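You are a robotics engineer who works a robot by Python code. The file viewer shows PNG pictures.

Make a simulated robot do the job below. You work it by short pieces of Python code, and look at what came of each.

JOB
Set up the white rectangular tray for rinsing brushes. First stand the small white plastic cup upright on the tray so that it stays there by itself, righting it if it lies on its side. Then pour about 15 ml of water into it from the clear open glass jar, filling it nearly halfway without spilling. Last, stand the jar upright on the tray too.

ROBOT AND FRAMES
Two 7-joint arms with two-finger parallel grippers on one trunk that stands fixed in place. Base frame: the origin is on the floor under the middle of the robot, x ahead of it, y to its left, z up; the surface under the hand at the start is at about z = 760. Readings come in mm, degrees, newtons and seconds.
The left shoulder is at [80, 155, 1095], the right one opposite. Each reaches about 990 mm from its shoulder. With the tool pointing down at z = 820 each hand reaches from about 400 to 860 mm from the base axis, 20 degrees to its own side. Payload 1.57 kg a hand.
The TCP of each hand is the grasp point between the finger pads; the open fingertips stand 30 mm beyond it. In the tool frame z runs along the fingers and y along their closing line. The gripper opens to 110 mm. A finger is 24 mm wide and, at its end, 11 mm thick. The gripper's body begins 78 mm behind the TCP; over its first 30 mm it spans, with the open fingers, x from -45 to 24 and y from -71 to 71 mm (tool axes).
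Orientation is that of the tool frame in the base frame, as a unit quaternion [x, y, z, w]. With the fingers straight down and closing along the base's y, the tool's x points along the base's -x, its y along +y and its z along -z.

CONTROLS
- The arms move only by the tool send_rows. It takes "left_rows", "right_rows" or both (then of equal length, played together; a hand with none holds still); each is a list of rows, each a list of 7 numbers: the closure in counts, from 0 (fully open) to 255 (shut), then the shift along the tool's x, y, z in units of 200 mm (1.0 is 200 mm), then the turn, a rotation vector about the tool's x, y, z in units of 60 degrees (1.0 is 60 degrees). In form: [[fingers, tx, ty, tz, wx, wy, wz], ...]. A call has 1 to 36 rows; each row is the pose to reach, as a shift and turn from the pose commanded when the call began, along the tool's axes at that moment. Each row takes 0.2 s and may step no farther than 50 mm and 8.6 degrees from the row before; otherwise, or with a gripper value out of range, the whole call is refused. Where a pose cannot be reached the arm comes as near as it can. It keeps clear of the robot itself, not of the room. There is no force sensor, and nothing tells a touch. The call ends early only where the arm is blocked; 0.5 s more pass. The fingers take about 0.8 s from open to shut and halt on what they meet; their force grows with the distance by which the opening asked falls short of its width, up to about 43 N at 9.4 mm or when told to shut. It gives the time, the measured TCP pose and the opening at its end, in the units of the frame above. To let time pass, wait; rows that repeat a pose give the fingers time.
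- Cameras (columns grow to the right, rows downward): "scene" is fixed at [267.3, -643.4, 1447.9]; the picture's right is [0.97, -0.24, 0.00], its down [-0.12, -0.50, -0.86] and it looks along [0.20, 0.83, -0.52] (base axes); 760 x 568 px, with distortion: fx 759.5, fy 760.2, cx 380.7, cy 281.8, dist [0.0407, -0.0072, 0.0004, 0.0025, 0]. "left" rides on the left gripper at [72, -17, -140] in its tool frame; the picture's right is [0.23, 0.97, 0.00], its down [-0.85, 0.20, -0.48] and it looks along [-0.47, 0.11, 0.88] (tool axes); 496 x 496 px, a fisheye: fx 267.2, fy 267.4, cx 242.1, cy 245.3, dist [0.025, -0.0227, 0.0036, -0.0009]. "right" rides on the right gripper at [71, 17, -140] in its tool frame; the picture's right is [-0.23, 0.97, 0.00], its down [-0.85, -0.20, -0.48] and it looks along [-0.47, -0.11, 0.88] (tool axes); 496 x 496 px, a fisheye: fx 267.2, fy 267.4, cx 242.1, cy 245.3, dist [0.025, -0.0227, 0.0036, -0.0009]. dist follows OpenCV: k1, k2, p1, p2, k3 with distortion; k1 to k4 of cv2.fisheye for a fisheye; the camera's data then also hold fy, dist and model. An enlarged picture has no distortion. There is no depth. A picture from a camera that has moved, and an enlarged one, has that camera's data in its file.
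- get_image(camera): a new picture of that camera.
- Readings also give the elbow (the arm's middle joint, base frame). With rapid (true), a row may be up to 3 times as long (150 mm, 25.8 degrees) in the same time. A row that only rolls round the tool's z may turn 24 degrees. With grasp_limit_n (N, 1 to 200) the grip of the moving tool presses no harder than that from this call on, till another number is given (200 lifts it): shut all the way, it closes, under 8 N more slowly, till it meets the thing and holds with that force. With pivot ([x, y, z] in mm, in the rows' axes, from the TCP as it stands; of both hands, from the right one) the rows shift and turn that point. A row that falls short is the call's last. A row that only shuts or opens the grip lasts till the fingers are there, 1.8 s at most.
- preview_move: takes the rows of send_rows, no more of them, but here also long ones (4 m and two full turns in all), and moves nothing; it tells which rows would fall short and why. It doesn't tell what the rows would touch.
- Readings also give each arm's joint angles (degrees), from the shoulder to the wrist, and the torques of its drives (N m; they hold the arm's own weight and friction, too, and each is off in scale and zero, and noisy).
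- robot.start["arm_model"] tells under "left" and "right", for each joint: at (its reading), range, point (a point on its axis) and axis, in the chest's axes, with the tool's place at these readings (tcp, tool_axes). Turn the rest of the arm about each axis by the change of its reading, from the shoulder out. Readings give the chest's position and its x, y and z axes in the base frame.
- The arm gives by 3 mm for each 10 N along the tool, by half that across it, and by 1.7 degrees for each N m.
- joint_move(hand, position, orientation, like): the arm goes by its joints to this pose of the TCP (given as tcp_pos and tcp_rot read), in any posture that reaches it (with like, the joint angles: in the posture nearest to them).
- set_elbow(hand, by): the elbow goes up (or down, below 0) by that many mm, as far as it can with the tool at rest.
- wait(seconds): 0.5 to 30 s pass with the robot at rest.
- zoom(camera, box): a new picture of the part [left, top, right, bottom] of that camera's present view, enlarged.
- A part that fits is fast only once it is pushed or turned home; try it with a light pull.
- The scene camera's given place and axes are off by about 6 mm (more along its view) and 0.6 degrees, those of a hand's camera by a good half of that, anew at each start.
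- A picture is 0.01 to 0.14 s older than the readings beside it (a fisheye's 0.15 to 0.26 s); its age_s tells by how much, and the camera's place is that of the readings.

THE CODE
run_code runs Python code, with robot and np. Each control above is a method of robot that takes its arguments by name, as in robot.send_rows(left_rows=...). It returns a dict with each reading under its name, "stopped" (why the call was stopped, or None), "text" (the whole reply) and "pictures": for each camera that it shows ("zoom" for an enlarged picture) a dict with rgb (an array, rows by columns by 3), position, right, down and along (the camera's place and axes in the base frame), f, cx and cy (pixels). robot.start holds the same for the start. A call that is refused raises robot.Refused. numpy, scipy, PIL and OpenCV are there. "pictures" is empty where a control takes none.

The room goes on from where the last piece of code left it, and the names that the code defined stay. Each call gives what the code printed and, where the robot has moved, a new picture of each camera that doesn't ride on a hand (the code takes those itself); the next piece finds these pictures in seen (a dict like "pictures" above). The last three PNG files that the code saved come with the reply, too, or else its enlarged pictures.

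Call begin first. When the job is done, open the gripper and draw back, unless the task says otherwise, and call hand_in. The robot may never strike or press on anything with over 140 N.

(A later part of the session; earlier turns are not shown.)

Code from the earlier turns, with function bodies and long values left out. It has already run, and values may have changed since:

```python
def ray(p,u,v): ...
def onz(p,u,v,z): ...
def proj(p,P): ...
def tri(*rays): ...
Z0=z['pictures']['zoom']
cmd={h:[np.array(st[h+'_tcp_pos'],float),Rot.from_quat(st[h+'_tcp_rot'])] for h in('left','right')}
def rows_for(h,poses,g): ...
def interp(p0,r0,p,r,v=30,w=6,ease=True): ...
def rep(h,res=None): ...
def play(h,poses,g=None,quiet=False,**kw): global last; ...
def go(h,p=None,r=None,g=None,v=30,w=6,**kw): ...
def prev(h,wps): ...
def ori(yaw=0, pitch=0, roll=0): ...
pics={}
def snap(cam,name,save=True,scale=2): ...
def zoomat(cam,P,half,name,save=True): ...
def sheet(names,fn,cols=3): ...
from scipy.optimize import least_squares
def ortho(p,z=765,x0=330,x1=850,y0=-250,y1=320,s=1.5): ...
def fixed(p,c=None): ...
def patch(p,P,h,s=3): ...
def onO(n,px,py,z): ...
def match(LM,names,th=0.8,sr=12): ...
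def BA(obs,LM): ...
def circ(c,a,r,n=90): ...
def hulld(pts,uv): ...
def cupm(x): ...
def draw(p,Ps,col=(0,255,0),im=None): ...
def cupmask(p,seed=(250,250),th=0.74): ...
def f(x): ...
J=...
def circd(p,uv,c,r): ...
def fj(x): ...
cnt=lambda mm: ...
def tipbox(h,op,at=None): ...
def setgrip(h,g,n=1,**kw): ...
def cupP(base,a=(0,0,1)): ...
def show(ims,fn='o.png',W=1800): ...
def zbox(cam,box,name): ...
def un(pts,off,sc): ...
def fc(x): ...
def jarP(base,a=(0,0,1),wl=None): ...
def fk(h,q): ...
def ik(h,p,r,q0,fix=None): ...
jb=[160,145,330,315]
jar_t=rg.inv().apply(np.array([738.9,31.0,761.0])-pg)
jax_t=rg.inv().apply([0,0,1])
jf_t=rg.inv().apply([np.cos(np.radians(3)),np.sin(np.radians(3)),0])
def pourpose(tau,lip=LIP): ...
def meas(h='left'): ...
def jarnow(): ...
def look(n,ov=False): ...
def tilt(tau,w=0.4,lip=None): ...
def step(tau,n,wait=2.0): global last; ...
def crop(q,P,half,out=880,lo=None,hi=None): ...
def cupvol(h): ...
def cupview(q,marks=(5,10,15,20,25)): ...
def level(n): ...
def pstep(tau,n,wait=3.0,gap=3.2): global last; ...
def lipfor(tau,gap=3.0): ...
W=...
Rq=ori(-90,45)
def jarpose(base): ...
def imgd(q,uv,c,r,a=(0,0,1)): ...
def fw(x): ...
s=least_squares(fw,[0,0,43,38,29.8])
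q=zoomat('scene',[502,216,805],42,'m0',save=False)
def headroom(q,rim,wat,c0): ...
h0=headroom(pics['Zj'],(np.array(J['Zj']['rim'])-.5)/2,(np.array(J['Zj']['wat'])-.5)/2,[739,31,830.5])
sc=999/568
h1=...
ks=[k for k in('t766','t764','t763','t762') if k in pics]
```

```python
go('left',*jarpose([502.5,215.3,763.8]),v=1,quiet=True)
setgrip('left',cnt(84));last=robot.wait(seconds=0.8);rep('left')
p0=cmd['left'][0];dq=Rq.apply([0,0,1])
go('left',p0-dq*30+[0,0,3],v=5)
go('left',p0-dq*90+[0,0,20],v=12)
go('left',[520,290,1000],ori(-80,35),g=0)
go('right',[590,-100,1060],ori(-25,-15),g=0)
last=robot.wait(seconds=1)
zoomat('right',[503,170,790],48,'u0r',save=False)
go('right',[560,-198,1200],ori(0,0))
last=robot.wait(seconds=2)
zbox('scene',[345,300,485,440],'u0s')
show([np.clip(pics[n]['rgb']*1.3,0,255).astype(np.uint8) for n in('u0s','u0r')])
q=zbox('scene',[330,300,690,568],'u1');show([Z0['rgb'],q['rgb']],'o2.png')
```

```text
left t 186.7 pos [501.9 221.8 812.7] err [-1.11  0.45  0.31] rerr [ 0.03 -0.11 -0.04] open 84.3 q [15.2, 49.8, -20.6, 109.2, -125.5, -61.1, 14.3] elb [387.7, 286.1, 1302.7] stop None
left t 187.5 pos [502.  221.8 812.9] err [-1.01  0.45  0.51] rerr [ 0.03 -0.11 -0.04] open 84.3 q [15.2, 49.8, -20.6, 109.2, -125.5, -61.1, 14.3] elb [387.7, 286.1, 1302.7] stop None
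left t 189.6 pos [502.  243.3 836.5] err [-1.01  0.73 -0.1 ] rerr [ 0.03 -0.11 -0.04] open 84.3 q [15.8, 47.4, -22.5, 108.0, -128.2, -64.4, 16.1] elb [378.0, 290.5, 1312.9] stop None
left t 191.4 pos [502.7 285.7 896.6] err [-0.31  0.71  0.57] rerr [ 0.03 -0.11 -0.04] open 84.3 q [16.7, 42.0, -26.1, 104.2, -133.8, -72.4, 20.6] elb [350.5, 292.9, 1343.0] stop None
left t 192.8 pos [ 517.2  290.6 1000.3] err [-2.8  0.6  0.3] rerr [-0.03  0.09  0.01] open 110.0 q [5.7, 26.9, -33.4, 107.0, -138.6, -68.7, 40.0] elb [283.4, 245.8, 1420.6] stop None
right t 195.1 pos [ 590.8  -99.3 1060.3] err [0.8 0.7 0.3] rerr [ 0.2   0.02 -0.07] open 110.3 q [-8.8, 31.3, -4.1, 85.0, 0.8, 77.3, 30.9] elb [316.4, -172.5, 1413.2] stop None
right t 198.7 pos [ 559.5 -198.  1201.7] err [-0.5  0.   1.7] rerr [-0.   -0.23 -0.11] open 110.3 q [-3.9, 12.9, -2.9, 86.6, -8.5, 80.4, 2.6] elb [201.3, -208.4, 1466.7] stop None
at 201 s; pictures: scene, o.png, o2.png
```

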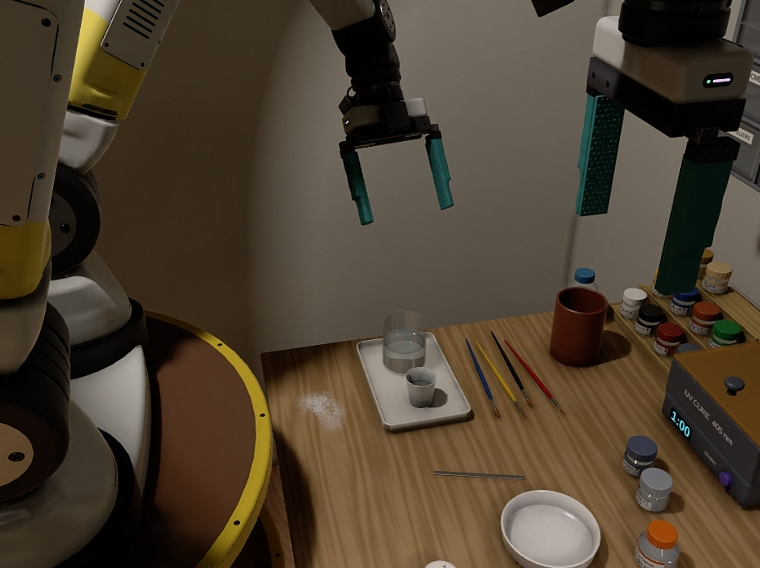

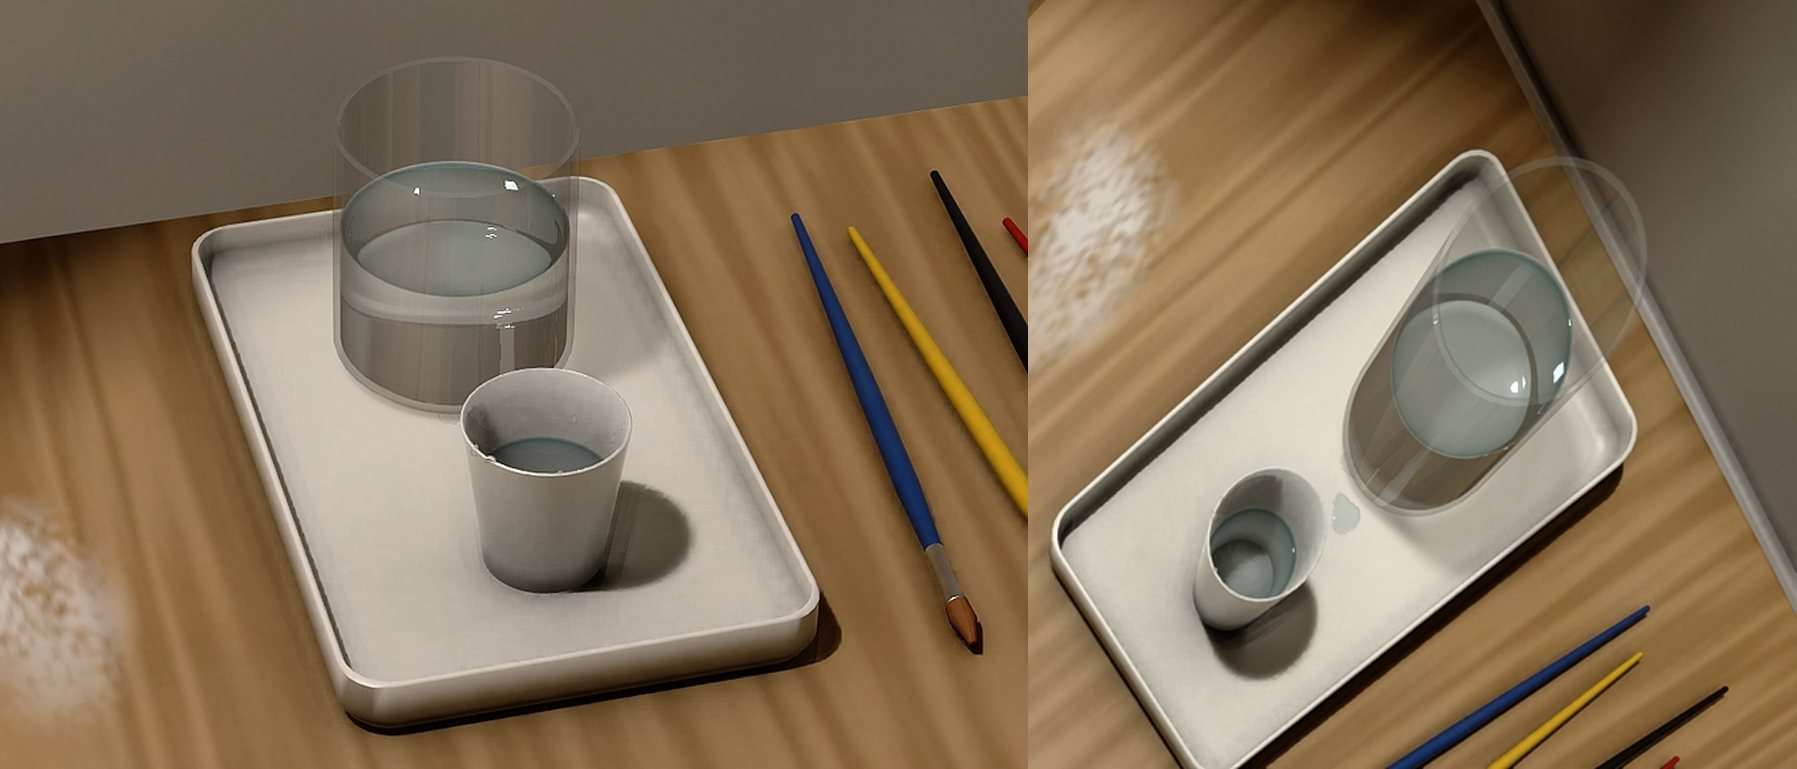

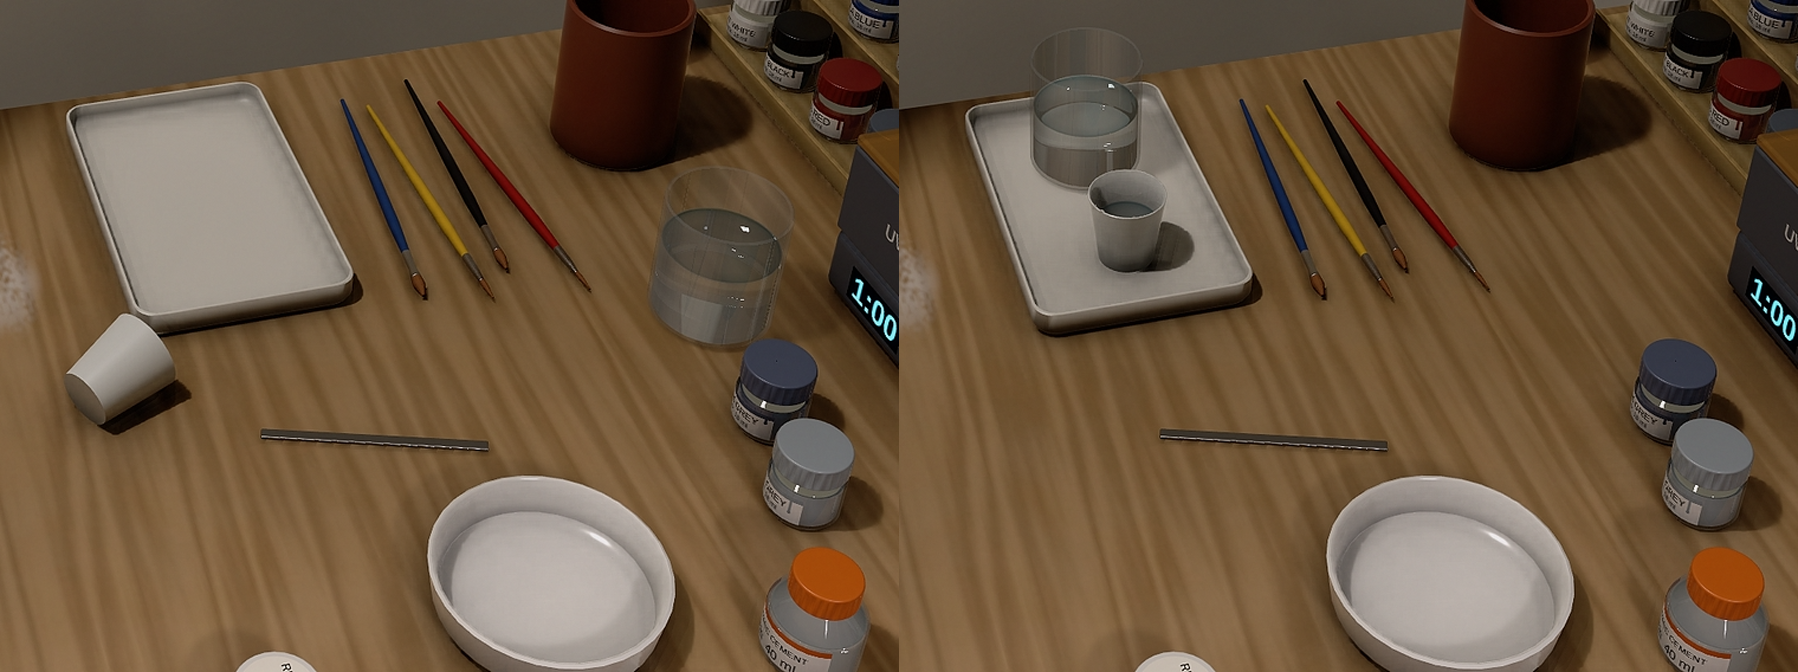

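Request:
hand_in()

```text
Handed in.
```

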